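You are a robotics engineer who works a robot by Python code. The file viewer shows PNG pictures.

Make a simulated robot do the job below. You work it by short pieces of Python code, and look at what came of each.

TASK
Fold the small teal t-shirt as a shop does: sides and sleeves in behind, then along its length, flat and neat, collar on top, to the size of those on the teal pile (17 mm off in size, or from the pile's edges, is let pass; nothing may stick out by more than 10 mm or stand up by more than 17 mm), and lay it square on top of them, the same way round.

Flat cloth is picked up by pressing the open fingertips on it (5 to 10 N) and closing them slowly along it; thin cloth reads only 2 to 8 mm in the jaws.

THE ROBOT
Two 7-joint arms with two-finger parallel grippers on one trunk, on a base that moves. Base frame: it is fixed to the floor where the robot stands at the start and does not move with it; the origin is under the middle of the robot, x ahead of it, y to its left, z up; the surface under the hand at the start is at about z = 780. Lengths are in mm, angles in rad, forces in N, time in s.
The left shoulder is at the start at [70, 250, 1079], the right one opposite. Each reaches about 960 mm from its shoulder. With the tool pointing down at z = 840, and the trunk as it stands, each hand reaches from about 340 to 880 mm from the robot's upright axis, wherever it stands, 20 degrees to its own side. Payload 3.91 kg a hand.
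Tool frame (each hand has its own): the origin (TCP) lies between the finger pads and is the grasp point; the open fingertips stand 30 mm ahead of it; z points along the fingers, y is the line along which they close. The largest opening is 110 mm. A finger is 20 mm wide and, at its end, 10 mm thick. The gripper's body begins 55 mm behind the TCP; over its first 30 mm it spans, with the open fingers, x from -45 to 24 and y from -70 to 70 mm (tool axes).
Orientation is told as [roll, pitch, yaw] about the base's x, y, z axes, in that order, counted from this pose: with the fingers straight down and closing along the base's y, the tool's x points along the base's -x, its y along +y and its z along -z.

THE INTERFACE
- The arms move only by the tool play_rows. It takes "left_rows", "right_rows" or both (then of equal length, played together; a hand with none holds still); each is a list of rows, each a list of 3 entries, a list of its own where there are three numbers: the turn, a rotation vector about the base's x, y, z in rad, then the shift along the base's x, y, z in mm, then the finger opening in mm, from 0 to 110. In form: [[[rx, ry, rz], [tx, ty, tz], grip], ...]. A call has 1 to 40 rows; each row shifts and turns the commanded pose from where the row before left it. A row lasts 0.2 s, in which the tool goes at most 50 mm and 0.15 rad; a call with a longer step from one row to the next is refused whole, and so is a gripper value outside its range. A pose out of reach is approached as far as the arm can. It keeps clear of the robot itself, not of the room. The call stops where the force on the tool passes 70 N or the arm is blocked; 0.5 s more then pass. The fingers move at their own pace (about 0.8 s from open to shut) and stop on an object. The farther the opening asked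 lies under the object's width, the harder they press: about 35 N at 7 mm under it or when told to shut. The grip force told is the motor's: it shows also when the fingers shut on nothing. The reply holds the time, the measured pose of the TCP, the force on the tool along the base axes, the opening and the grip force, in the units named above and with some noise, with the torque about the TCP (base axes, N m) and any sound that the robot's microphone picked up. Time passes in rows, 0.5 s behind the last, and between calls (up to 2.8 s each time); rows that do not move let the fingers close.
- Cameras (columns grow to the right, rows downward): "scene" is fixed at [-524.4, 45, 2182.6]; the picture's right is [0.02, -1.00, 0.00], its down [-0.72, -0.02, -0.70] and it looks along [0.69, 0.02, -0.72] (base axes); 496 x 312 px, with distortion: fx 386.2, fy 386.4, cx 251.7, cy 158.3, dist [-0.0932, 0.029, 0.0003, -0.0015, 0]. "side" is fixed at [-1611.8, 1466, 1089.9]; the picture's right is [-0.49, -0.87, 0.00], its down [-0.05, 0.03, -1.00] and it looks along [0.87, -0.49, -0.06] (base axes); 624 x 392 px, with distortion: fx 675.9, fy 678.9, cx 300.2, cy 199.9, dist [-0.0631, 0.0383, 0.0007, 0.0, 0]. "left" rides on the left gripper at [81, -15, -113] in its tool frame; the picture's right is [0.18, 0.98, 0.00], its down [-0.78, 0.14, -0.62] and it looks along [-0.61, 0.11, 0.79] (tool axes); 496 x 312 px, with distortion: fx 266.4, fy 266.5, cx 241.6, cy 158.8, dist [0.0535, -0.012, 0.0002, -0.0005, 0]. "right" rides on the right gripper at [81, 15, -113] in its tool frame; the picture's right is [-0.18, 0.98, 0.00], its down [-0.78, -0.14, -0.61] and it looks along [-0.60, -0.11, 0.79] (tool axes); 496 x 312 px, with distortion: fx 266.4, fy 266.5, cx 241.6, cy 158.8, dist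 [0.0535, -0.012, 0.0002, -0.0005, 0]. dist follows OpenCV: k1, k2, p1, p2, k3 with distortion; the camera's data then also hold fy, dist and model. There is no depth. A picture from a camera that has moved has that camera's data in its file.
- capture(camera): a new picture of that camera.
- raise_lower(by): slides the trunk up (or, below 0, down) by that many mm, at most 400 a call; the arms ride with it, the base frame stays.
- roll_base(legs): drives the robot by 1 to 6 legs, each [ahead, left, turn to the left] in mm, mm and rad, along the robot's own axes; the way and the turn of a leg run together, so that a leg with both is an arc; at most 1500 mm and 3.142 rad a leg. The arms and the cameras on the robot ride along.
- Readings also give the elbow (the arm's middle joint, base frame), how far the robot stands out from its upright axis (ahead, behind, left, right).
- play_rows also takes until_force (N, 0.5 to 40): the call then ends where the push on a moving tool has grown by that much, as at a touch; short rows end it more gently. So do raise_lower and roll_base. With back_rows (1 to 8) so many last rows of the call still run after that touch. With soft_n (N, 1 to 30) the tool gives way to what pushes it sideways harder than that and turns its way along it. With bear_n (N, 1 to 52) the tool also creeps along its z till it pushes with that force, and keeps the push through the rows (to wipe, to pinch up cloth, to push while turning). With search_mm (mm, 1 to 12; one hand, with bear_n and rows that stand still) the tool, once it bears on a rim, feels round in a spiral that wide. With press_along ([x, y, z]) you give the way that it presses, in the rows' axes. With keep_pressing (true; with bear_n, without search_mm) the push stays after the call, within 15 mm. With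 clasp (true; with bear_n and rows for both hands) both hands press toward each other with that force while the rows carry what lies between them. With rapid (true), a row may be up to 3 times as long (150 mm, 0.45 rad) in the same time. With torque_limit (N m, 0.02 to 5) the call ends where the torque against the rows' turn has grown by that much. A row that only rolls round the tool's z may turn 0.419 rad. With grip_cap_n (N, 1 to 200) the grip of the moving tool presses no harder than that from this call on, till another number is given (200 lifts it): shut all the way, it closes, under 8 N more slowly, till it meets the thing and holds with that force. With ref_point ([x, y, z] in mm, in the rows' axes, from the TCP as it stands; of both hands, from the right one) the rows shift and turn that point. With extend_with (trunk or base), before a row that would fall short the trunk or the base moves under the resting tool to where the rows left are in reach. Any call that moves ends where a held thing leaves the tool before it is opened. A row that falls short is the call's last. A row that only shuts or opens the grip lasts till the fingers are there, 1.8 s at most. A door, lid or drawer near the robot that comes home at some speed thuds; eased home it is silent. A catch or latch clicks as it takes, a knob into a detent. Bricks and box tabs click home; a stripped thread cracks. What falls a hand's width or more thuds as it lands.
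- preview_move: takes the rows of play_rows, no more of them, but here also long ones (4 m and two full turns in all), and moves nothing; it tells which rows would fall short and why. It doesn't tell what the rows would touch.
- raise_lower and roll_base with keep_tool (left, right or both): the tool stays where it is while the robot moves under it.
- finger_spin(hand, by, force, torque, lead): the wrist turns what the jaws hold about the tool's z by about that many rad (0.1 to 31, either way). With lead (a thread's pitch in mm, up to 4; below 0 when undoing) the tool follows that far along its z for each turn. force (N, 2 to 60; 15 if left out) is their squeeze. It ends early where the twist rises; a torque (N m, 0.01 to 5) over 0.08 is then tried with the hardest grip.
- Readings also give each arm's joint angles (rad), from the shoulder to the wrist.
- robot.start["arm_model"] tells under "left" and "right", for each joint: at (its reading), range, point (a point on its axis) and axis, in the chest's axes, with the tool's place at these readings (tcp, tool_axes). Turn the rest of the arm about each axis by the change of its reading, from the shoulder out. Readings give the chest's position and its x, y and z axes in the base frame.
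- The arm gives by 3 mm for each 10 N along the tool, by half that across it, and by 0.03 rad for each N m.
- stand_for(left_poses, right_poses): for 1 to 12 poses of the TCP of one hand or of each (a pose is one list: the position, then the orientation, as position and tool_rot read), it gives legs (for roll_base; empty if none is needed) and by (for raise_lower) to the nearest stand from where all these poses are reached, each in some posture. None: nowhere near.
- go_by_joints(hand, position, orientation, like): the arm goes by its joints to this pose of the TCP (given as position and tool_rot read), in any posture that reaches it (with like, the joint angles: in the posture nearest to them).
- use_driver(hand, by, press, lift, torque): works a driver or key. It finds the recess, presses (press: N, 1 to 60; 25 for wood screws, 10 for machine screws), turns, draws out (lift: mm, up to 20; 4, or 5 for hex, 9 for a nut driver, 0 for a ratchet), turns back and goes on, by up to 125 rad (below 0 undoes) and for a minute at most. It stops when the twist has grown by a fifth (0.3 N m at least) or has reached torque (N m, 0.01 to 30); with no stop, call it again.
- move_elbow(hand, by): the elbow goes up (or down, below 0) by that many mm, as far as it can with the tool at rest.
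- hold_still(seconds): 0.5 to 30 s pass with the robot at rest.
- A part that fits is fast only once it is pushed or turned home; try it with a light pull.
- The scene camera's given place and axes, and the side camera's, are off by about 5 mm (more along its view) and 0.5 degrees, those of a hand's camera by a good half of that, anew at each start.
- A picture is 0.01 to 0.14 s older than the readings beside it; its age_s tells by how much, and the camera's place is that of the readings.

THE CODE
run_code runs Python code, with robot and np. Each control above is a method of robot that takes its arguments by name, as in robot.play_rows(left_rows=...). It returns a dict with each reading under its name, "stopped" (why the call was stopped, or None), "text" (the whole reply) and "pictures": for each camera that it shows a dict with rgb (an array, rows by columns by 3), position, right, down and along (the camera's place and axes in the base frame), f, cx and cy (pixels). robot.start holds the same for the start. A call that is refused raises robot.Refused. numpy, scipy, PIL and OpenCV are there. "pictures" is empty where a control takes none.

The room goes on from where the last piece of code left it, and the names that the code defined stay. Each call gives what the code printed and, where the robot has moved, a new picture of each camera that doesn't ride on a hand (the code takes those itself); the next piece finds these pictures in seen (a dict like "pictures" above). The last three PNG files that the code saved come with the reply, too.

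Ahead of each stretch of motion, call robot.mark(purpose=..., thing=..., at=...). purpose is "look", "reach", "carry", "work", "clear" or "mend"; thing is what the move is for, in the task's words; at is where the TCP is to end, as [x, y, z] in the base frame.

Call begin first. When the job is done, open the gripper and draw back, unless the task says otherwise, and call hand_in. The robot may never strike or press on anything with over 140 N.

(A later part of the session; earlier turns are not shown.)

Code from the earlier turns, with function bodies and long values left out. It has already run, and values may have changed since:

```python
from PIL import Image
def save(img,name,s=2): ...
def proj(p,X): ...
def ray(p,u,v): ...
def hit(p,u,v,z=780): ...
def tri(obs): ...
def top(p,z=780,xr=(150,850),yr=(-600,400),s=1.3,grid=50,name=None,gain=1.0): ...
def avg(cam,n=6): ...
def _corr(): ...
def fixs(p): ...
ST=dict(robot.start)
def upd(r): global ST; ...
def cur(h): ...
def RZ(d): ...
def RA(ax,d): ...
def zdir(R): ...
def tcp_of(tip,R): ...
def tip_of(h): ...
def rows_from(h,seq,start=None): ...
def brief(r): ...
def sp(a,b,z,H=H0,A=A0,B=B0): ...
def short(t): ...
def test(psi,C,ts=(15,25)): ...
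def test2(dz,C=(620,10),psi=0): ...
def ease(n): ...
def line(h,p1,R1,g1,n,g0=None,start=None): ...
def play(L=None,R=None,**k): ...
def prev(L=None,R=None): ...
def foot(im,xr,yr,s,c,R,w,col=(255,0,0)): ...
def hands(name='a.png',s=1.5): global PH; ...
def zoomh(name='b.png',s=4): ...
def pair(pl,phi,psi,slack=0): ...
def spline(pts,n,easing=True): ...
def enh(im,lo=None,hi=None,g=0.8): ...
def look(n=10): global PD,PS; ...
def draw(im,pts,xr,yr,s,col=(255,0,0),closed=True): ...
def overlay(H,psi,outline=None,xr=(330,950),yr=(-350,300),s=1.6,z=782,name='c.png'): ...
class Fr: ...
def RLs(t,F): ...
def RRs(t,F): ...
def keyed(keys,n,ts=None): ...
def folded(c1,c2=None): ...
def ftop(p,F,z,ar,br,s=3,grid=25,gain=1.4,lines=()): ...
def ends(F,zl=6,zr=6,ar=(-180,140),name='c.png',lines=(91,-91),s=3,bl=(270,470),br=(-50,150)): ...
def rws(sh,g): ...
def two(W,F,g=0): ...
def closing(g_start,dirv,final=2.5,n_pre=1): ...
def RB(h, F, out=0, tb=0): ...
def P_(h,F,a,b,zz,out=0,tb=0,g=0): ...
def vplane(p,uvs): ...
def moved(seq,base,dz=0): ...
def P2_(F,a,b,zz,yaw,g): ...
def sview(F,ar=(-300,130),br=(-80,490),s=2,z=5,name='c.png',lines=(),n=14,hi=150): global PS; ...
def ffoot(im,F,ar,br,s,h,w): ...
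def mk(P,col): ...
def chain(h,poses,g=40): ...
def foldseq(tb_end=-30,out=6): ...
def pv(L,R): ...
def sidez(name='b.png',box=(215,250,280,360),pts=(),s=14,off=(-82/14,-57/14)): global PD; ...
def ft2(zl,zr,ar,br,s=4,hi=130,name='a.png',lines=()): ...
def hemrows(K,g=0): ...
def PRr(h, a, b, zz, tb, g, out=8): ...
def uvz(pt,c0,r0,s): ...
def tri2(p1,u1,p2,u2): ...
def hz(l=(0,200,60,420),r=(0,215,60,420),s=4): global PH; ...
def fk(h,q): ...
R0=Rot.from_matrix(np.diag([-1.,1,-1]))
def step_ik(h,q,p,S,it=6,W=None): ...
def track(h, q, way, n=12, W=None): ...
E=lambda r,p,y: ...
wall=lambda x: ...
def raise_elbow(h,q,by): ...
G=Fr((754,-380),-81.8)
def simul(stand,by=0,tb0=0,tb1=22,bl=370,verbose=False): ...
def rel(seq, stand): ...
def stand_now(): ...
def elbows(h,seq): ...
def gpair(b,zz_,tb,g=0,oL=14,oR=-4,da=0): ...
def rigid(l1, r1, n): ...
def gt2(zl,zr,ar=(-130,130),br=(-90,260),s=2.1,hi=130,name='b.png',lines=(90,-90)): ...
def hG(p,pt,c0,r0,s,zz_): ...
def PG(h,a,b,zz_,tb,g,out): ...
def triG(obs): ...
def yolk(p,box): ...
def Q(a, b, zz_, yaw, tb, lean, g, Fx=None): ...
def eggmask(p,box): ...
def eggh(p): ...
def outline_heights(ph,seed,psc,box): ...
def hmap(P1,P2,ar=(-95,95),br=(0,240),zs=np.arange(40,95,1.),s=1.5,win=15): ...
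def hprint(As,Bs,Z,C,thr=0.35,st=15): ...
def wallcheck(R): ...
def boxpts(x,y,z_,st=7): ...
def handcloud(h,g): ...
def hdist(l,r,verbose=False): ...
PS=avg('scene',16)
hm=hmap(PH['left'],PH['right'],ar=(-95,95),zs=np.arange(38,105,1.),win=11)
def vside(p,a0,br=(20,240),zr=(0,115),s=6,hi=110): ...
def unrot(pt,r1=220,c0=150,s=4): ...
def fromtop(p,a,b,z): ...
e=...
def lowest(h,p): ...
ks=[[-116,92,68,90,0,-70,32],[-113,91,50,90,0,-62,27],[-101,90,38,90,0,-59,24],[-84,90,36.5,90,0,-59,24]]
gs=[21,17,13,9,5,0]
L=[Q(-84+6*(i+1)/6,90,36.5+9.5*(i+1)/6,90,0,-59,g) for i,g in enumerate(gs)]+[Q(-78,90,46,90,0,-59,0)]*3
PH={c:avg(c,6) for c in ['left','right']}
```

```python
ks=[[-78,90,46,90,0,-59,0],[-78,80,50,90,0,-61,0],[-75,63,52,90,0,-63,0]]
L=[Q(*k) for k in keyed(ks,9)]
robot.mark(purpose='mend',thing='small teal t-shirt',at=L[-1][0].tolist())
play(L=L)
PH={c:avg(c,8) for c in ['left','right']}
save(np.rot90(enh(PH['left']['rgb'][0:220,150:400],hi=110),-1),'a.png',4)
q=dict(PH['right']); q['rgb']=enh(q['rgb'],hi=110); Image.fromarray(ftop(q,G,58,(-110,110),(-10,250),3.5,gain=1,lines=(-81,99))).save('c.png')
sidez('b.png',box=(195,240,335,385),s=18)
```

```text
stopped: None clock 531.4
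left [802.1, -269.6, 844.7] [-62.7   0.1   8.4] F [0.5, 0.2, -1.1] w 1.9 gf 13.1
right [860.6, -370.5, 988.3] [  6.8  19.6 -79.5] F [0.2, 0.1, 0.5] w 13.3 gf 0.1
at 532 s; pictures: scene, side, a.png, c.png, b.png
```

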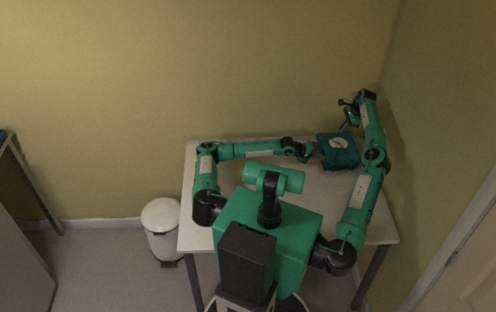

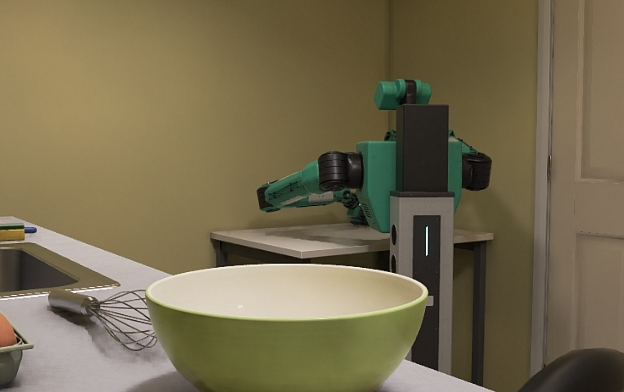

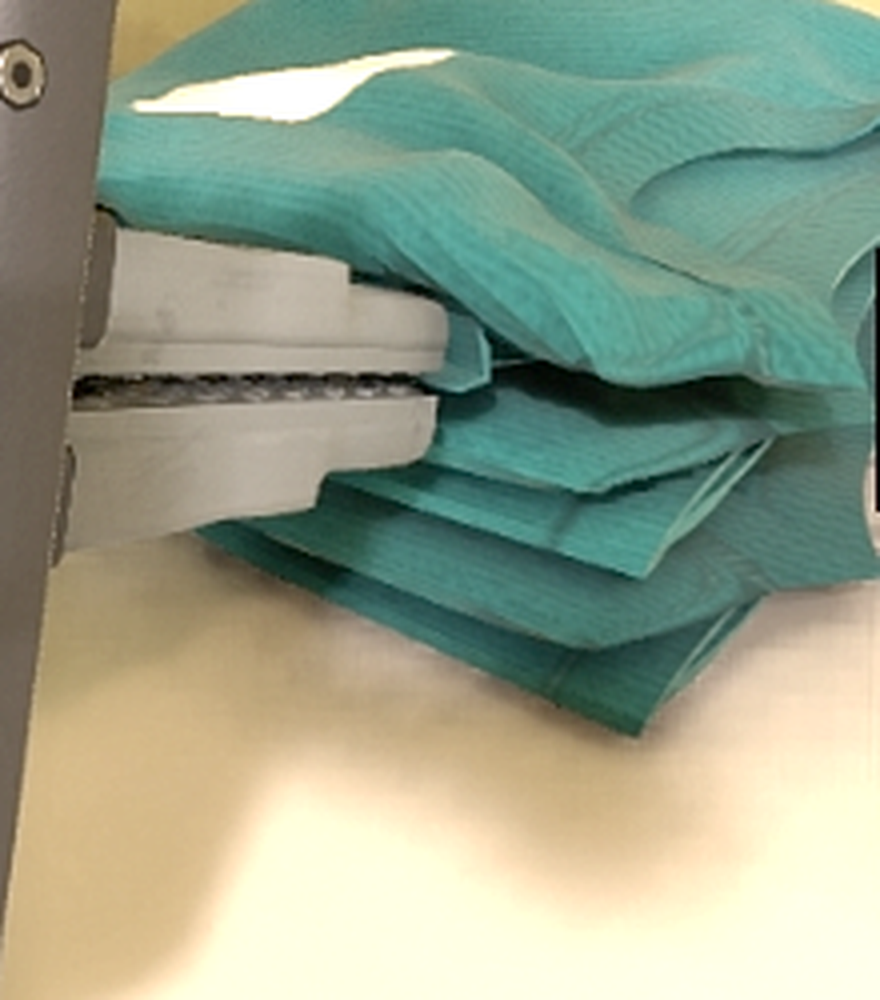

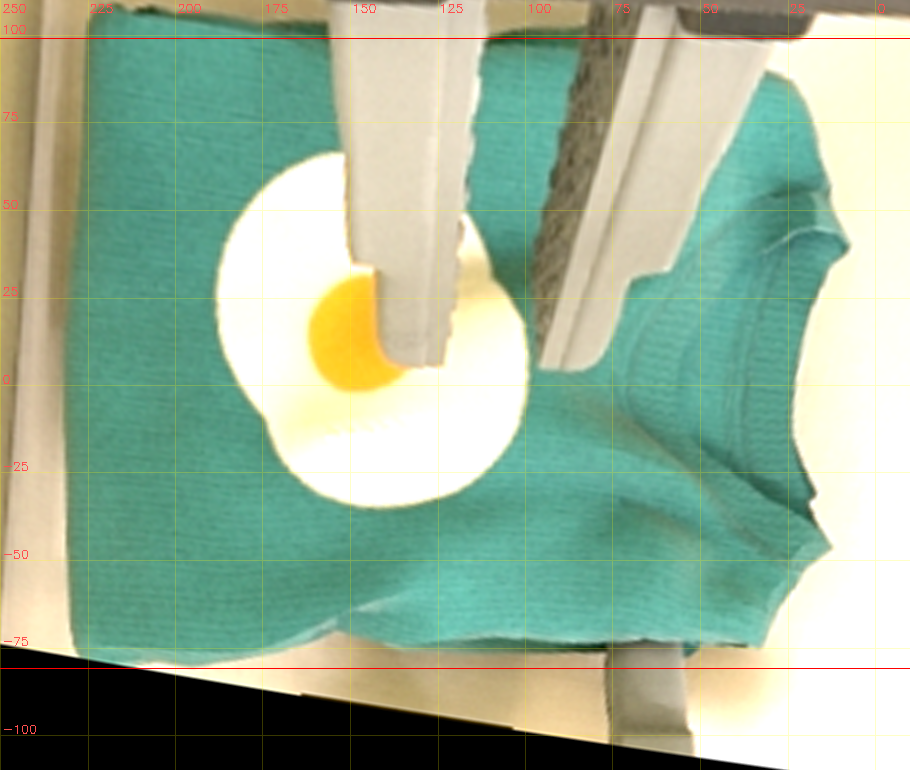

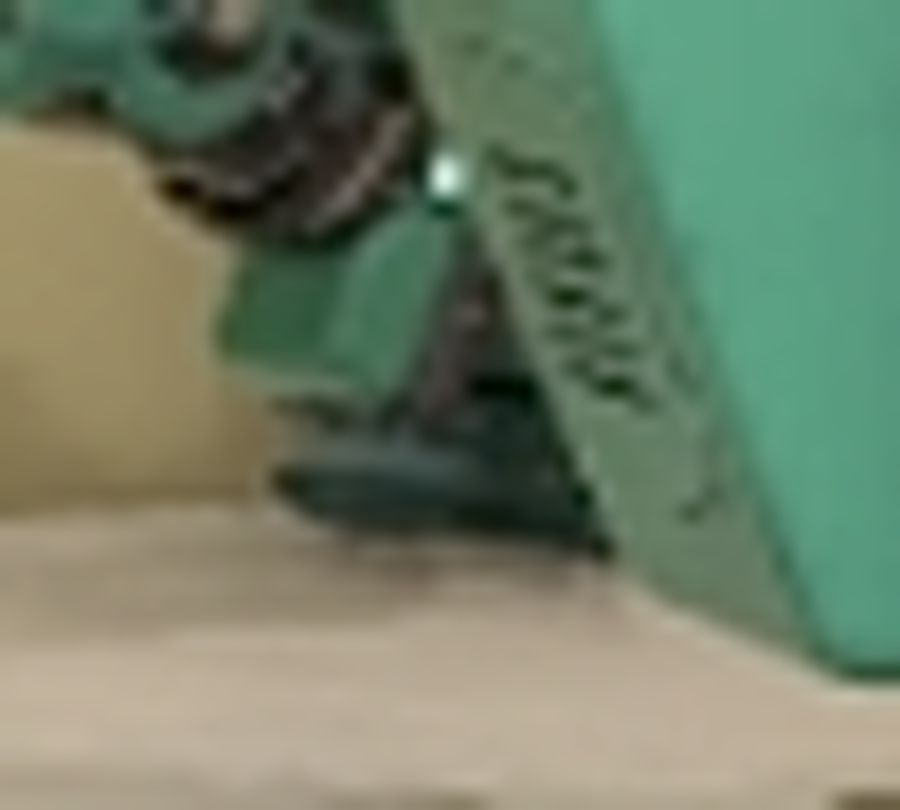

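```python
L=[Q(-74,61,50,90,0,-63,0),Q(-73,60,49,90,0,-63,0)]
L+=[Q(-73+.45*(g-2)*.15,60,49+.89*(g-2)*.15,90,0,-63,g) for g in (8,13,16)]
ks=[[-72,60,51,90,0,-63,16],[-88,60,54,90,0,-63,16],[-108,68,64,90,0,-65,16],[-135,110,92,90,0,-68,16],[-142,150,104,90,0,-70,16]]
L+=[Q(*k) for k in keyed(ks,14,[0,.25,.48,.78,1])]
assert prev(L=L)
robot.mark(purpose='clear',thing='small teal t-shirt',at=L[-1][0].tolist())
play(L=L); print(ST['left_elbow'])
PH={c:avg(c,8) for c in ['left','right']}
print(G.ab(PH['left']['position']))
Image.fromarray(vside(PH['left'],-76,br=(12,245),zr=(2,110),s=6)).save('a.png')
q=dict(PH['right']); q['rgb']=enh(q['rgb'],hi=110); Image.fromarray(ftop(q,G,58,(-110,110),(-10,250),3.5,gain=1,lines=(-81,99))).save('c.png')
sidez('b.png',box=(195,240,335,385),s=18)
```

```text
every row is in reach
stopped: None clock 535.9
left [878.7, -190.6, 894.7] [-70.2   0.    8.2] F [0.2, 0.1, -1.0] w 15.9 gf 0.2
right [860.7, -370.2, 988.4] [  6.8  19.6 -79.5] F [0.3, 0.0, 0.5] w 13.3 gf 0.1
[698.1, 325.1, 932.1]
[-271.3   69.4  165.9]
at 536 s; pictures: scene, side, a.png, c.png, b.png
```

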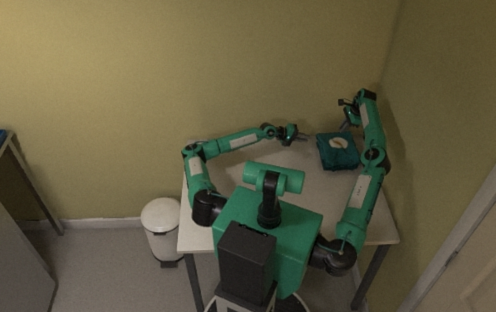

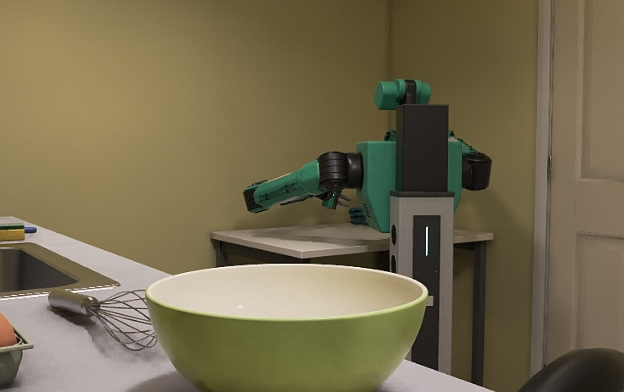

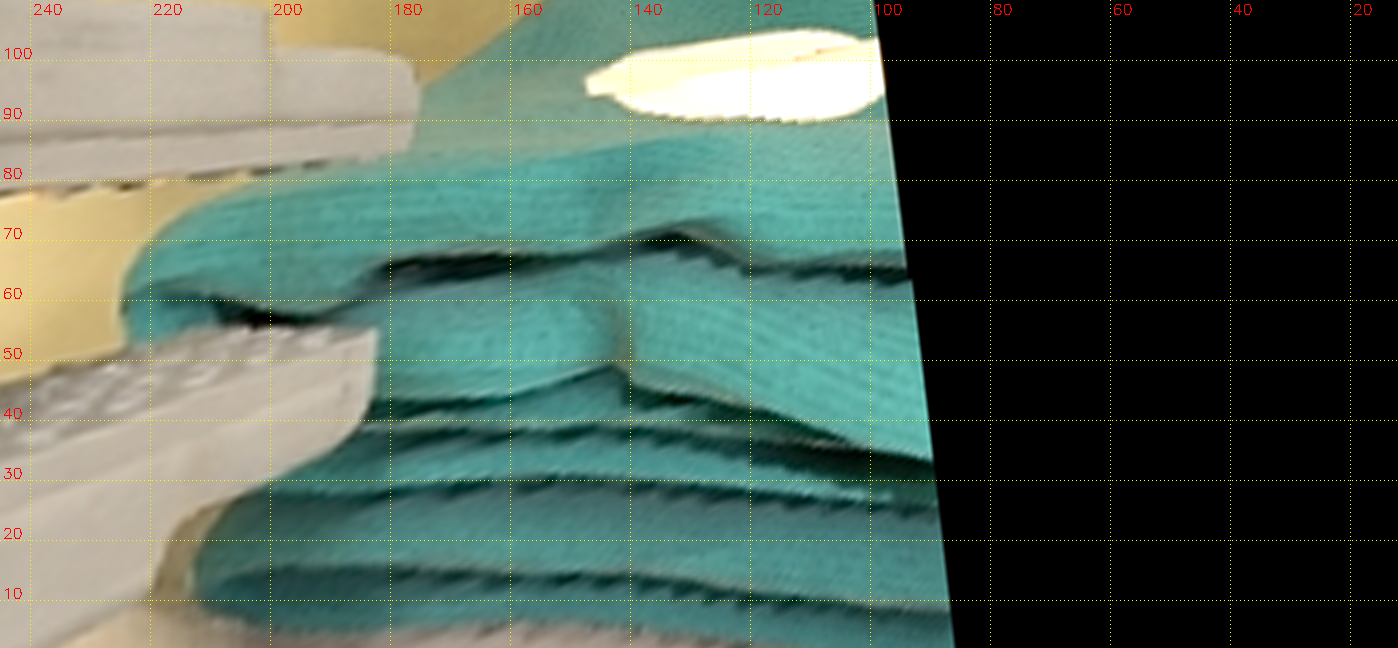

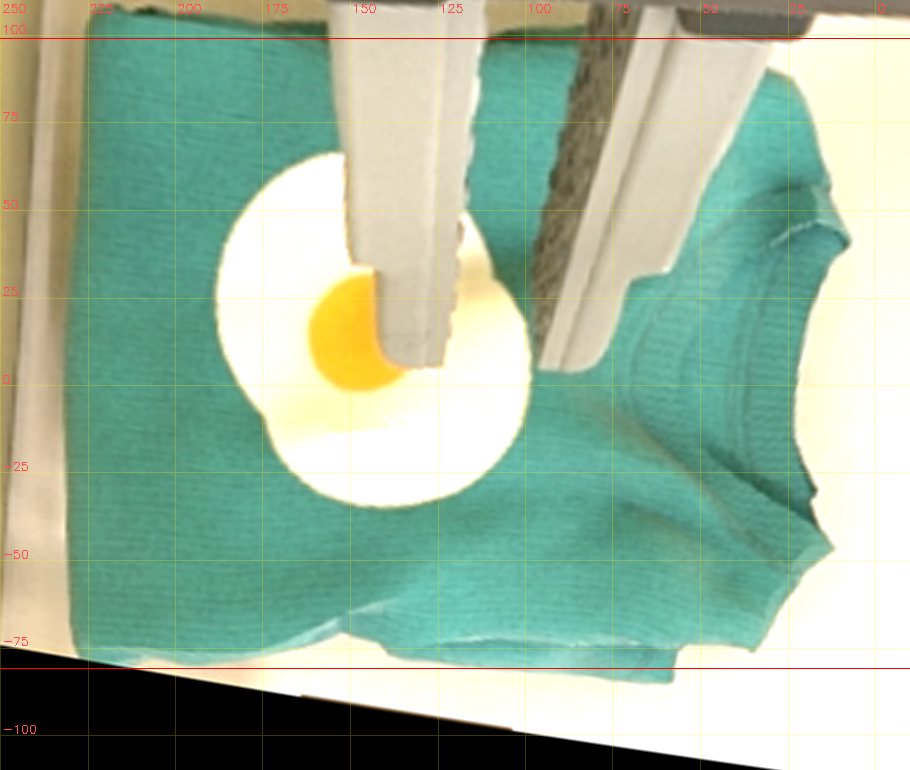

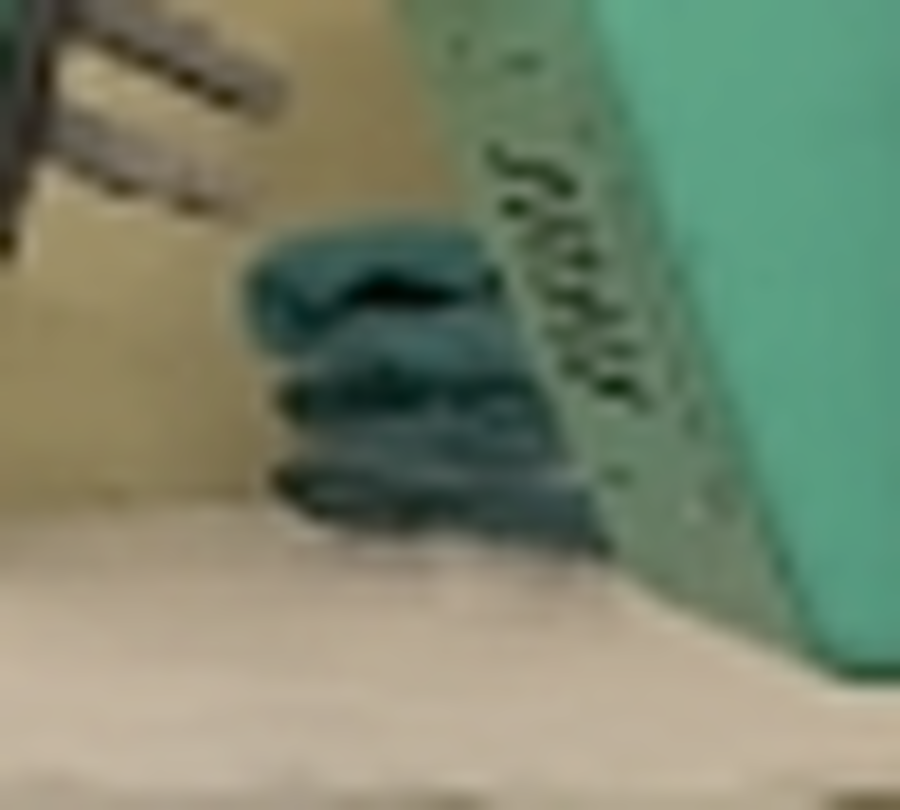

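```python
print(G.ab(tip_of('left')),G.ab(tip_of('right')),ST['left_width'],ST['right_width'])
Pa=avg('right',10)
R=[Q(*k) for k in keyed([[-5,112,180,360,6,20,12],[72,112,184,360,10,17,12]],7)]
wallcheck(R); assert prev(R=R)
robot.mark(purpose='clear',thing='small teal t-shirt',at=R[-1][0].tolist())
play(R=R); e=ST['right_elbow']; print(e,int(e[1]-88-wall(e[0])))
PH={c:avg(c,10) for c in ['left','right']}; Pb=PH['right']
print(G.ab(Pa['position']),G.ab(Pb['position']))
hm=hmap(Pa,Pb,ar=(-90,105)); hprint(*hm)
q=dict(Pb); q['rgb']=enh(q['rgb'],hi=110); Image.fromarray(ftop(q,G,58,(-110,125),(-10,250),3.5,gain=1,lines=(-81,99))).save('c.png')
PS=avg('scene',16); save(enh(PS['rgb'][122:178,305:372],hi=130),'b.png',14)
```

```text
[-141.5  150.4  104.5] [ -4.6 110.2 180.3] 15.9 13.3
elbow clear 120 cam clear 149 wrist clear 12 err 1555.1
right hand would fall short: row 6 (row 6: the arm is stretched; short by 12.0 mm and 0.017 rad; the last pose is in reach with the trunk moved by 50.0 mm)
Traceback (most recent call last):
  File "code216", line 4, in <module>
    wallcheck(R); assert prev(R=R)
                         ~~~~^^^^^
AssertionError
at 536 s; pictures: scene, side
```

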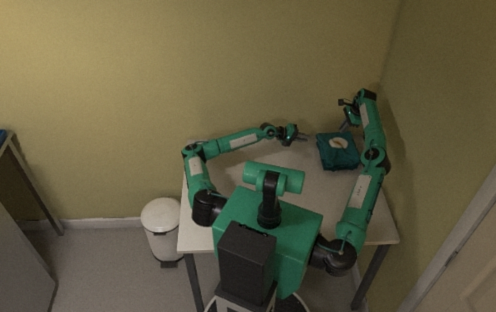

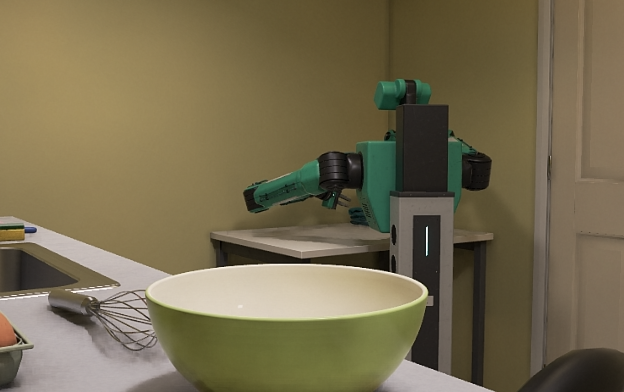

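```python
R=[Q(*k) for k in keyed([[-5,112,180,360,6,20,12],[66,102,182,360,13,17,12]],7)]
wallcheck(R); assert prev(R=R)
robot.mark(purpose='clear',thing='small teal t-shirt',at=R[-1][0].tolist())
play(R=R); e=ST['right_elbow']; print(e,int(e[1]-88-wall(e[0])))
PH={c:avg(c,10) for c in ['left','right']}; Pb=PH['right']
print(G.ab(Pa['position']),G.ab(Pb['position']))
hm=hmap(Pa,Pb,ar=(-90,105)); hprint(*hm)
q=dict(Pb); q['rgb']=enh(q['rgb'],hi=110); Image.fromarray(ftop(q,G,58,(-110,125),(-10,250),3.5,gain=1,lines=(-81,99))).save('c.png')
PS=avg('scene',16); save(enh(PS['rgb'][122:178,305:372],hi=130),'b.png',14)
```

```text
elbow clear 76 cam clear 153 wrist clear 16 err 0.0
every row is in reach
stopped: None clock 537.8
left [878.4, -190.9, 894.4] [-70.2   0.    8.2] F [0.5, 0.4, -0.4] w 15.9 gf 0.1
right [858.5, -441.3, 989.7] [ 13.5  16.8 -77.7] F [0.6, 0.0, 0.5] w 13.3 gf 0.1
[457.0, -440.0, 1147.0] 70
[-31.8 106.3 342.4] [ 32.8  79.5 341.2]
     225 210 195 180 165 150 135 120 105  90  75  60  45  30  15
  75  57  68  63  45  53   .   .   .   .   .   .   .   .   .  47
  60  54  66  40  53  53   .   .   .   .   .   .   .   .  47  48
  45   .  64  59  52  61   .   .  52  52   .   .   .  49  47  50
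  30   .  61  60  61  49  48   .  57  62   .   .   .  50  40  40
  15  57  60  62  63  59  62   .   .  70  71   .  52  40  40  40
   0  57  61  62  63  62  64  67   .  73  72   .  50  41  40  40
 -15   .   .   .  64   .   .   .   .  60  71  68  60  49  40   .
 -30   .   .   .   .   .   .   .   .   .   .   .  61  51  50   .
 -45   .   .   .   .   .   .   .   .   .   .   .   .   .   .   .
 -60   .   .   .   .   .   .   .   .   .   .   .   .   .   .   .
 -75   .   .   .   .   .   .   .   .   .   .   .   .   .   .   .
at 538 s; pictures: scene, side, c.png, b.png
```

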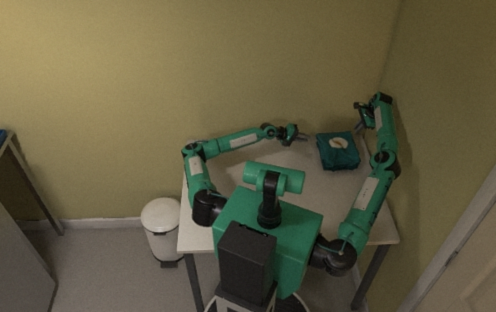

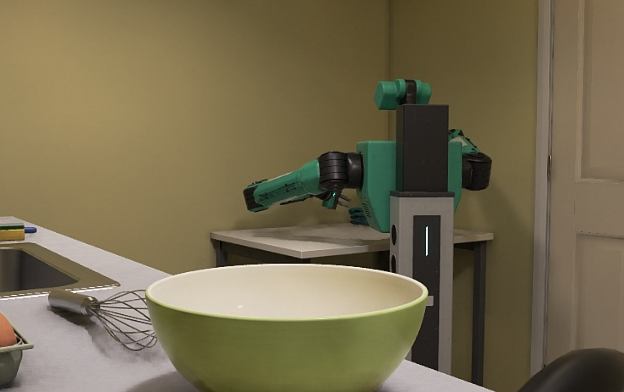

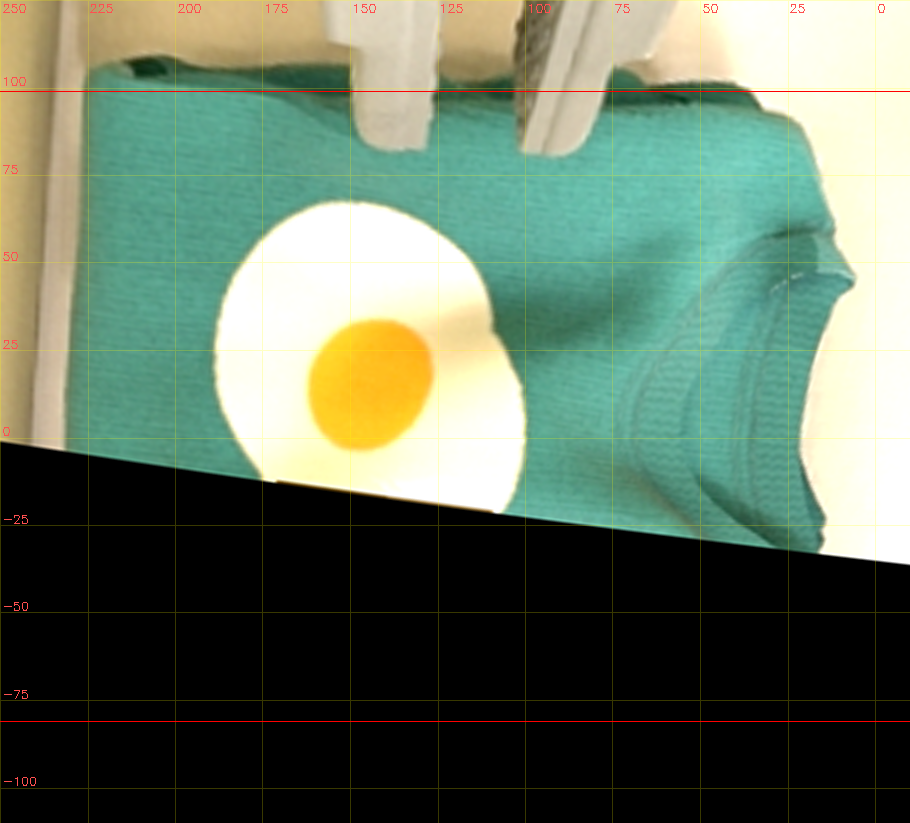

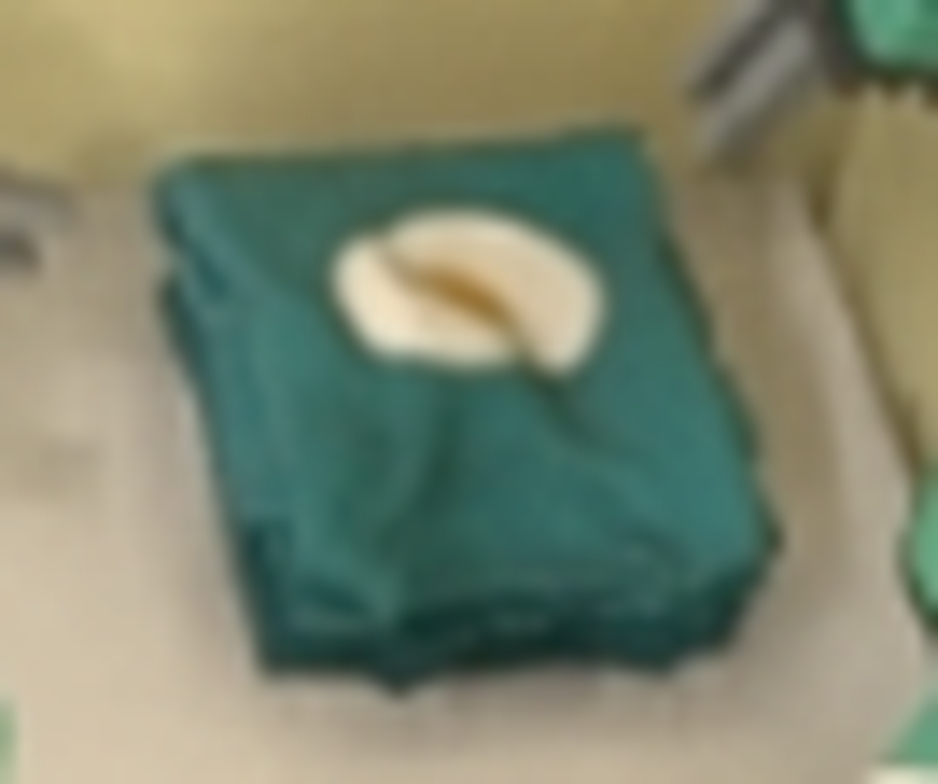

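```python
keysL=[[-142,150,104,90,0,-70,16],[-105,90,100,90,0,-66,8],[-62,42,84,90,0,-62,0],[-53,37,66,90,0,-60,0],[-53,37,55,90,0,-60,0]]
keysR=[[66,102,182,360,13,17,12],[72,66,130,354,8,12,6],[78,36,80,348,4,7,0],[79,31,58,347,3,5,0],[79,31,45.5,347,3,5,0]]
n=16
L=[Q(*k) for k in keyed(keysL,n,[0,.3,.62,.84,1])]; R=[Q(*k) for k in keyed(keysR,n,[0,.3,.62,.84,1])]
d=[hdist(l,r)[0] for l,r in zip(L,R)]; print(min(d),min(lowest('left',l) for l in L)); wallcheck(R)
o=elbows('right',R); cl=min(int(x[2][1]-88-wall(x[2][0])) for x in o)
assert min(d)>25 and cl>15 and prev(L=L,R=R)
robot.mark(purpose='work',thing='small teal t-shirt',at=L[-1][0].tolist())
play(L=L,R=R); e=ST['right_elbow']; print(e,int(e[1]-88-wall(e[0])))
print(G.ab(tip_of('left')),G.ab(tip_of('right')))
PH={c:avg(c,6) for c in ['left','right']}
save(np.rot90(enh(PH['left']['rgb'][0:220,150:400],hi=110),-1),'a.png',3.5)
save(enh(PH['right']['rgb'],hi=110),'b.png',2.8)
```

```text
85.4 36.87822173508937
elbow clear 34 cam clear 154 wrist clear 18 err 0.0
every row is in reach
stopped: None clock 541.8
left [779.4, -296.9, 850.8] [-60.1  -0.3   8.1] F [0.3, 0.7, 2.3] w 0.0 gf 26.6
right [795.1, -456.1, 855.3] [  1.6   5.4 -94.7] F [-0.1, -0.5, 1.8] w 0.0 gf 27.7
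[424.0, -490.0, 1135.9] 23
[-52.6  37.   55.8] [78.6 31.3 45.4]
at 542 s; pictures: scene, side, a.png, b.png
```

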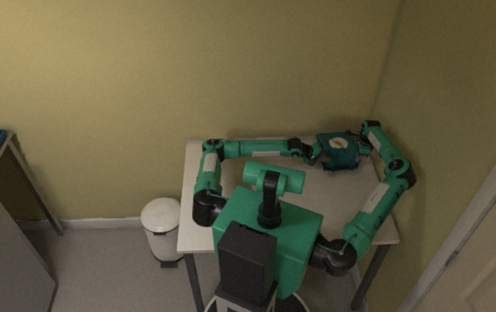

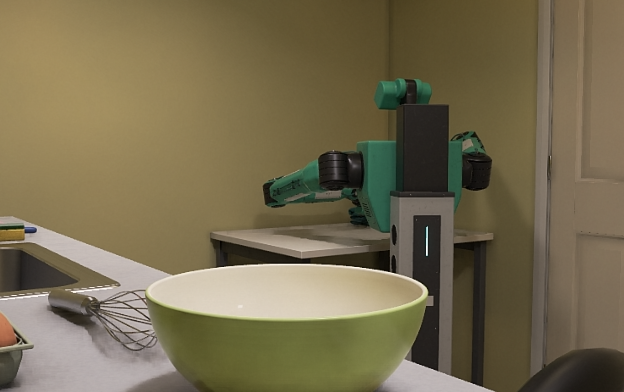

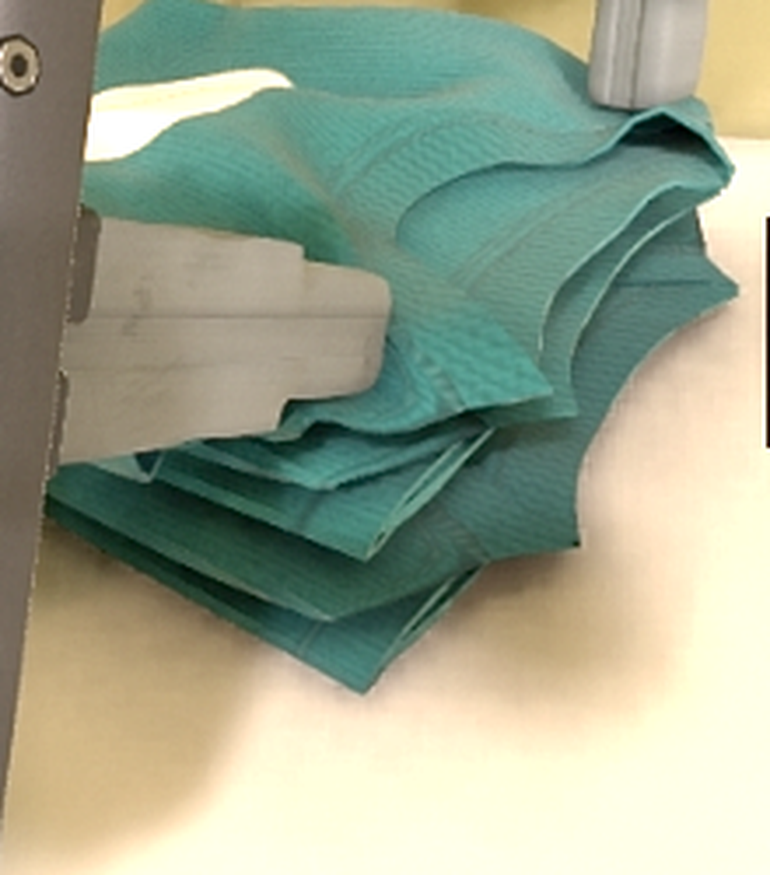

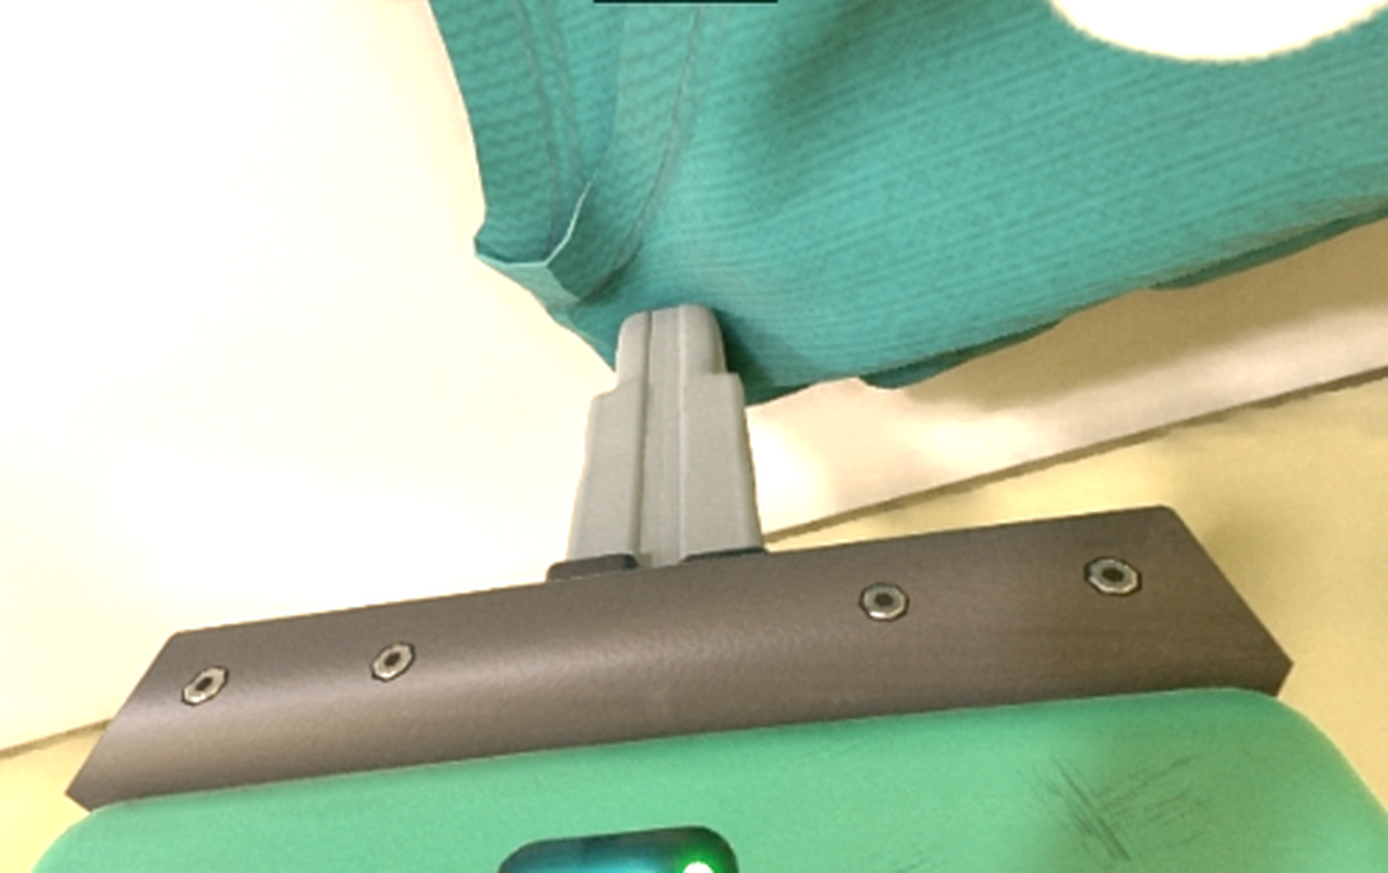

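```python
L=[Q(*k) for k in keyed([[-52.6,37,55.8,90,0,-60,0],[-57,35,56.5,90,0,-60,0],[-64,33.5,55.5,90,0,-60,0]],8)]
R=[Q(*k) for k in keyed([[78.6,31.3,45.4,347,3,5,0],[84,30,44.8,347,3,5,0],[90,29,44,347,3,5,0]],8)]
play(L=L,R=R); print(G.ab(tip_of('left')),G.ab(tip_of('right')))
PH={c:avg(c,6) for c in ['left','right']}
save(np.rot90(enh(PH['left']['rgb'][0:220,150:400],hi=110),-1),'a.png',3.5)
save(enh(PH['right']['rgb'],hi=110),'b.png',2.8)
q=dict(PH['right']); q['rgb']=enh(q['rgb'],hi=110); Image.fromarray(ftop(q,G,56,(20,125),(-10,190),5,gain=1,lines=(99,))).save('c.png'); print(G.ab(q['position']))
```

```text
stopped: None clock 544.4
left [774.0, -285.8, 849.9] [-60.1   0.2   8.1] F [1.0, -0.7, 0.8] w 0.0 gf 27.8
right [794.5, -467.4, 854.2] [  2.    5.6 -94.6] F [0.1, 0.8, 1.5] w 0.0 gf 27.3
[-64.4  33.1  54.9] [89.7 29.3 44.4]
[ 27.6  53.3 194.8]
at 546 s; pictures: scene, side, a.png, b.png, c.png
```

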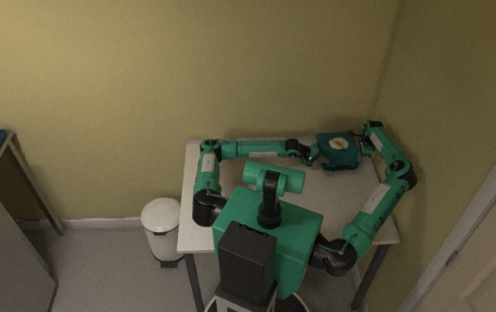

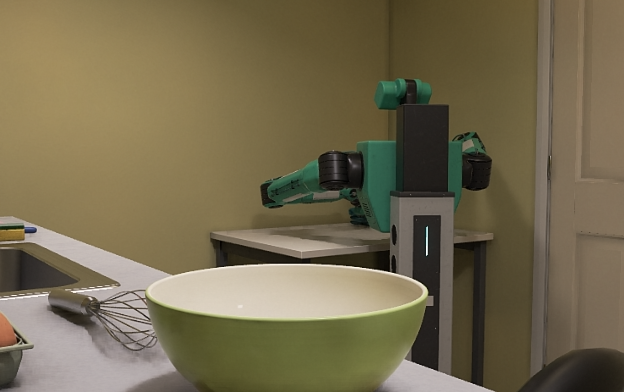

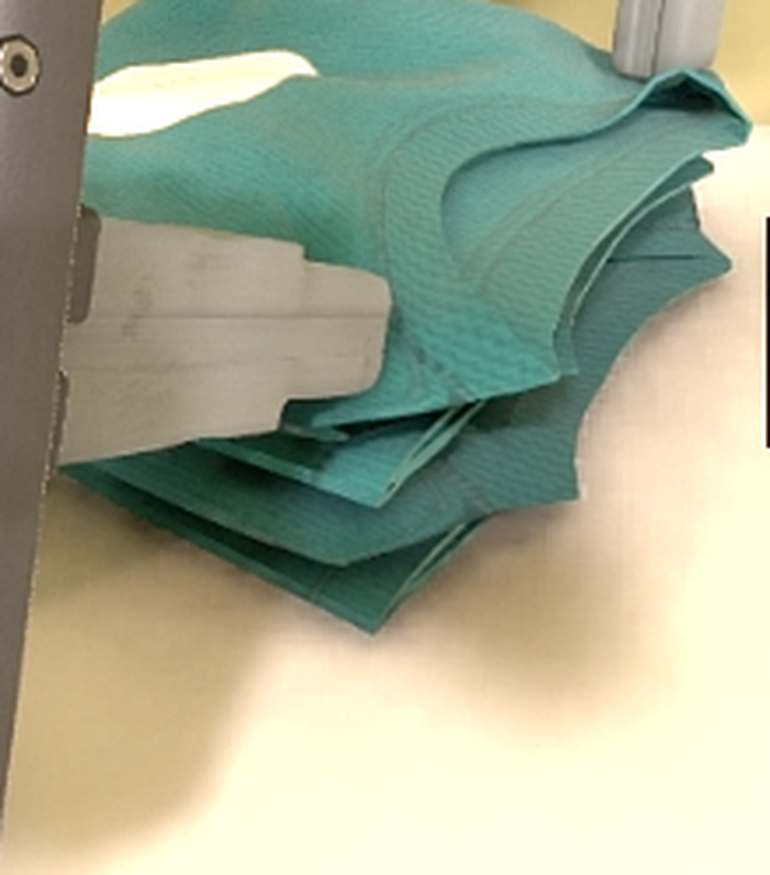

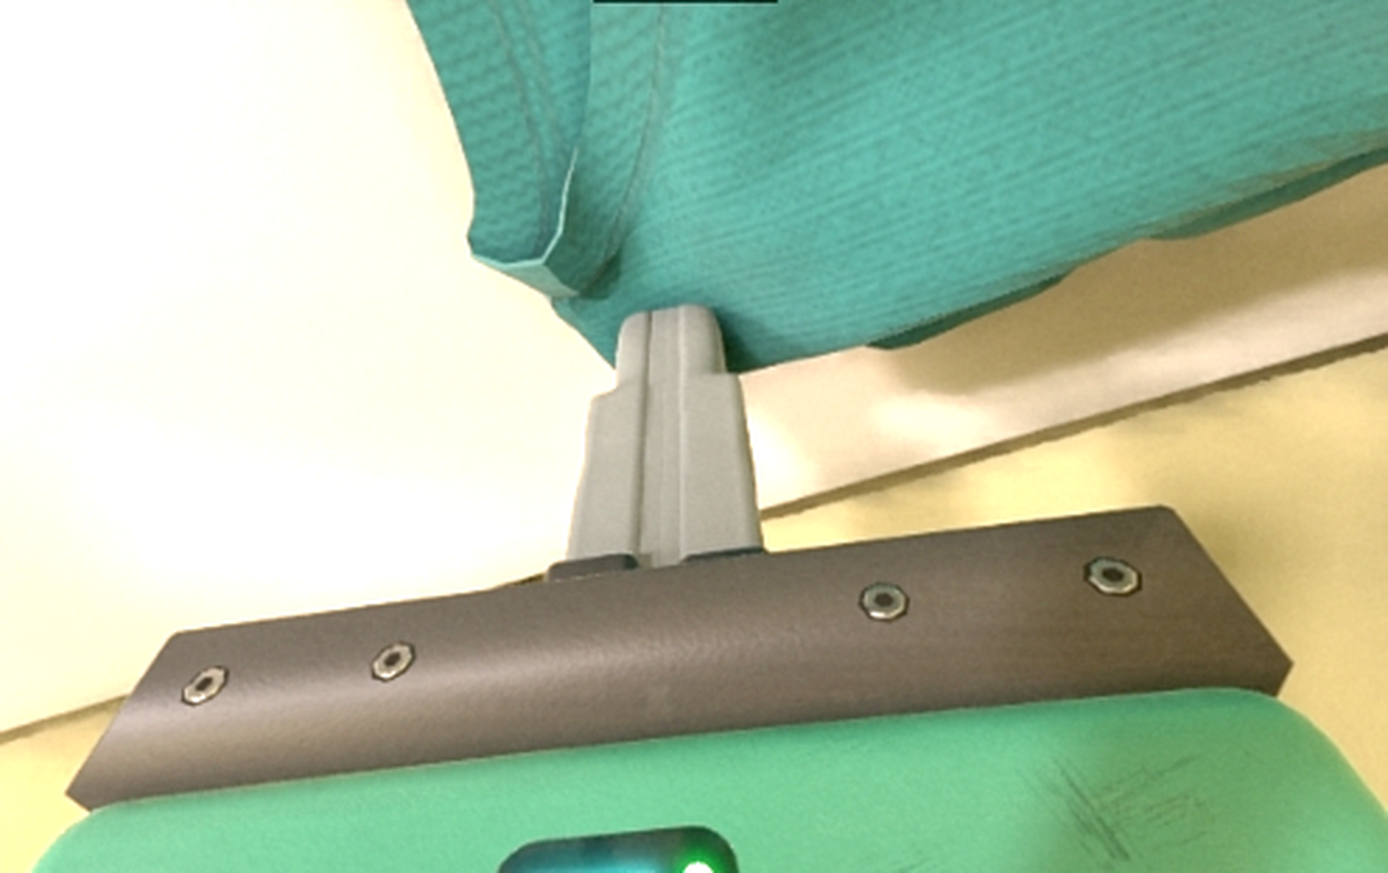

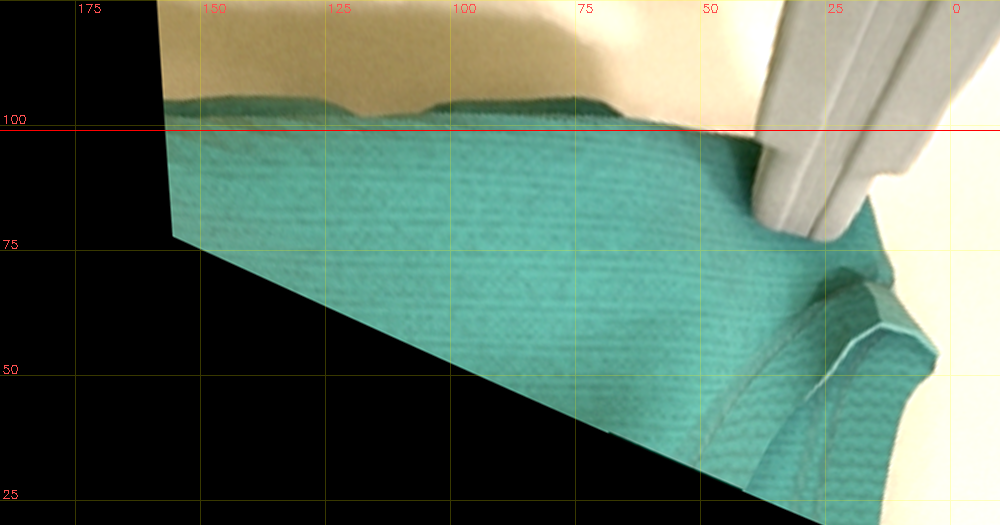

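```python
keysL=[[-64.4,33.1,54.9,90,0,-60,0],[-65,33,70,90,0,-60,0],[-85,60,92,90,0,-64,8],[-120,112,104,90,0,-68,12],[-128,128,104,90,0,-68,12]]
keysR=[[89.7,29.3,44.4,347,3,5,0],[90,29.5,64,347,3,5,0],[86,55,118,352,7,9,8],[74,90,168,358,12,15,12],[66,102,182,360,13,17,12]]
n=14
L=[Q(*k) for k in keyed(keysL,n,[0,.25,.55,.85,1])]; R=[Q(*k) for k in keyed(keysR,n,[0,.25,.55,.85,1])]
d=[hdist(l,r)[0] for l,r in zip(L,R)]; print(min(d)); wallcheck(R); assert min(d)>25 and prev(L=L,R=R)
robot.mark(purpose='clear',thing='small teal t-shirt',at=R[-1][0].tolist())
play(L=L,R=R); Pb=avg('right',10)
R=[Q(*k) for k in keyed([[66,102,182,360,13,17,12],[-8,108,182,360,8,20,12]],7)]
assert prev(R=R)
robot.mark(purpose='reach',thing='small teal t-shirt',at=Q(0,100,55,360,6,12,30)[0].tolist())
play(R=R); e=ST['right_elbow']; print(e,int(e[1]-88-wall(e[0])))
PH={c:avg(c,10) for c in ['left','right']}; Pa=PH['right']
print(G.ab(Pa['position']),G.ab(Pb['position']),G.ab(PH['left']['position']))
hm=hmap(Pa,Pb,ar=(-90,105)); hprint(*hm)
ims=[]
for p in (Pa,Pb):
    q=dict(p); q['rgb']=enh(q['rgb'],hi=110); ims.append(ftop(q,G,58,(-110,125),(-10,250),3,gain=1,lines=(-81,99)))
Image.fromarray(np.hstack(ims)).save('c.png')
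Image.fromarray(vside(PH['left'],-76,br=(52,245),zr=(2,110),s=6)).save('a.png')
```

```text
103.8
elbow clear 23 cam clear 149 wrist clear 15 err 0.0
every row is in reach
stopped: None clock 549.5
left [859.1, -206.7, 894.3] [-67.9   0.2   8.5] F [0.6, 0.1, -0.8] w 12.6 gf 0.1
right [859.8, -439.9, 990.1] [ 13.5  16.5 -78.1] F [0.4, 0.1, 0.5] w 11.8 gf 0.0
every row is in reach
stopped: None clock 551.4
left [859.2, -206.6, 894.3] [-67.9   0.2   8.5] F [0.6, 0.0, -0.8] w 12.6 gf 0.0
right [856.9, -368.0, 989.6] [  8.4  19.8 -78.7] F [0.3, -0.1, 0.5] w 11.8 gf 0.1
[466.8, -421.8, 1146.1] 88
[-33.9  99.2 343.9] [ 31.   80.8 341.4] [-255.8   47.4  169.8]
     225 210 195 180 165 150 135 120 105  90  75  60  45  30  15
  75  55  70  64  59  55   .   .   .   .   .   .   .   .  46  44
  60  53  67  40  55  55   .   .   .   .   .   .   .   .  46  49
  45  53  64  49  56  61   .   .  52  53   .   .   .   .  46  41
  30  58  61  60  60  53   .   .   .  61   .   .   .  50  40  40
  15  59  60  61  62  59  63   .   .  40  40   .  53  51  40  40
   0  59  62  63  63  64  65  67   .  40  40   .  52  50  40  40
 -15   .   .   .  65   .   .   .   .  65  69  67  52  50  42  40
 -30   .   .   .   .   .   .   .   .   .  69   .  59  50  47  40
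 -45   .   .   .   .   .   .   .   .   .   .   .   .   .   .   .
 -60   .   .   .   .   .   .   .   .   .   .   .   .   .   .   .
 -75   .   .   .   .   .   .   .   .   .   .   .   .   .   .   .
at 551 s; pictures: scene, side, c.png, a.png
```

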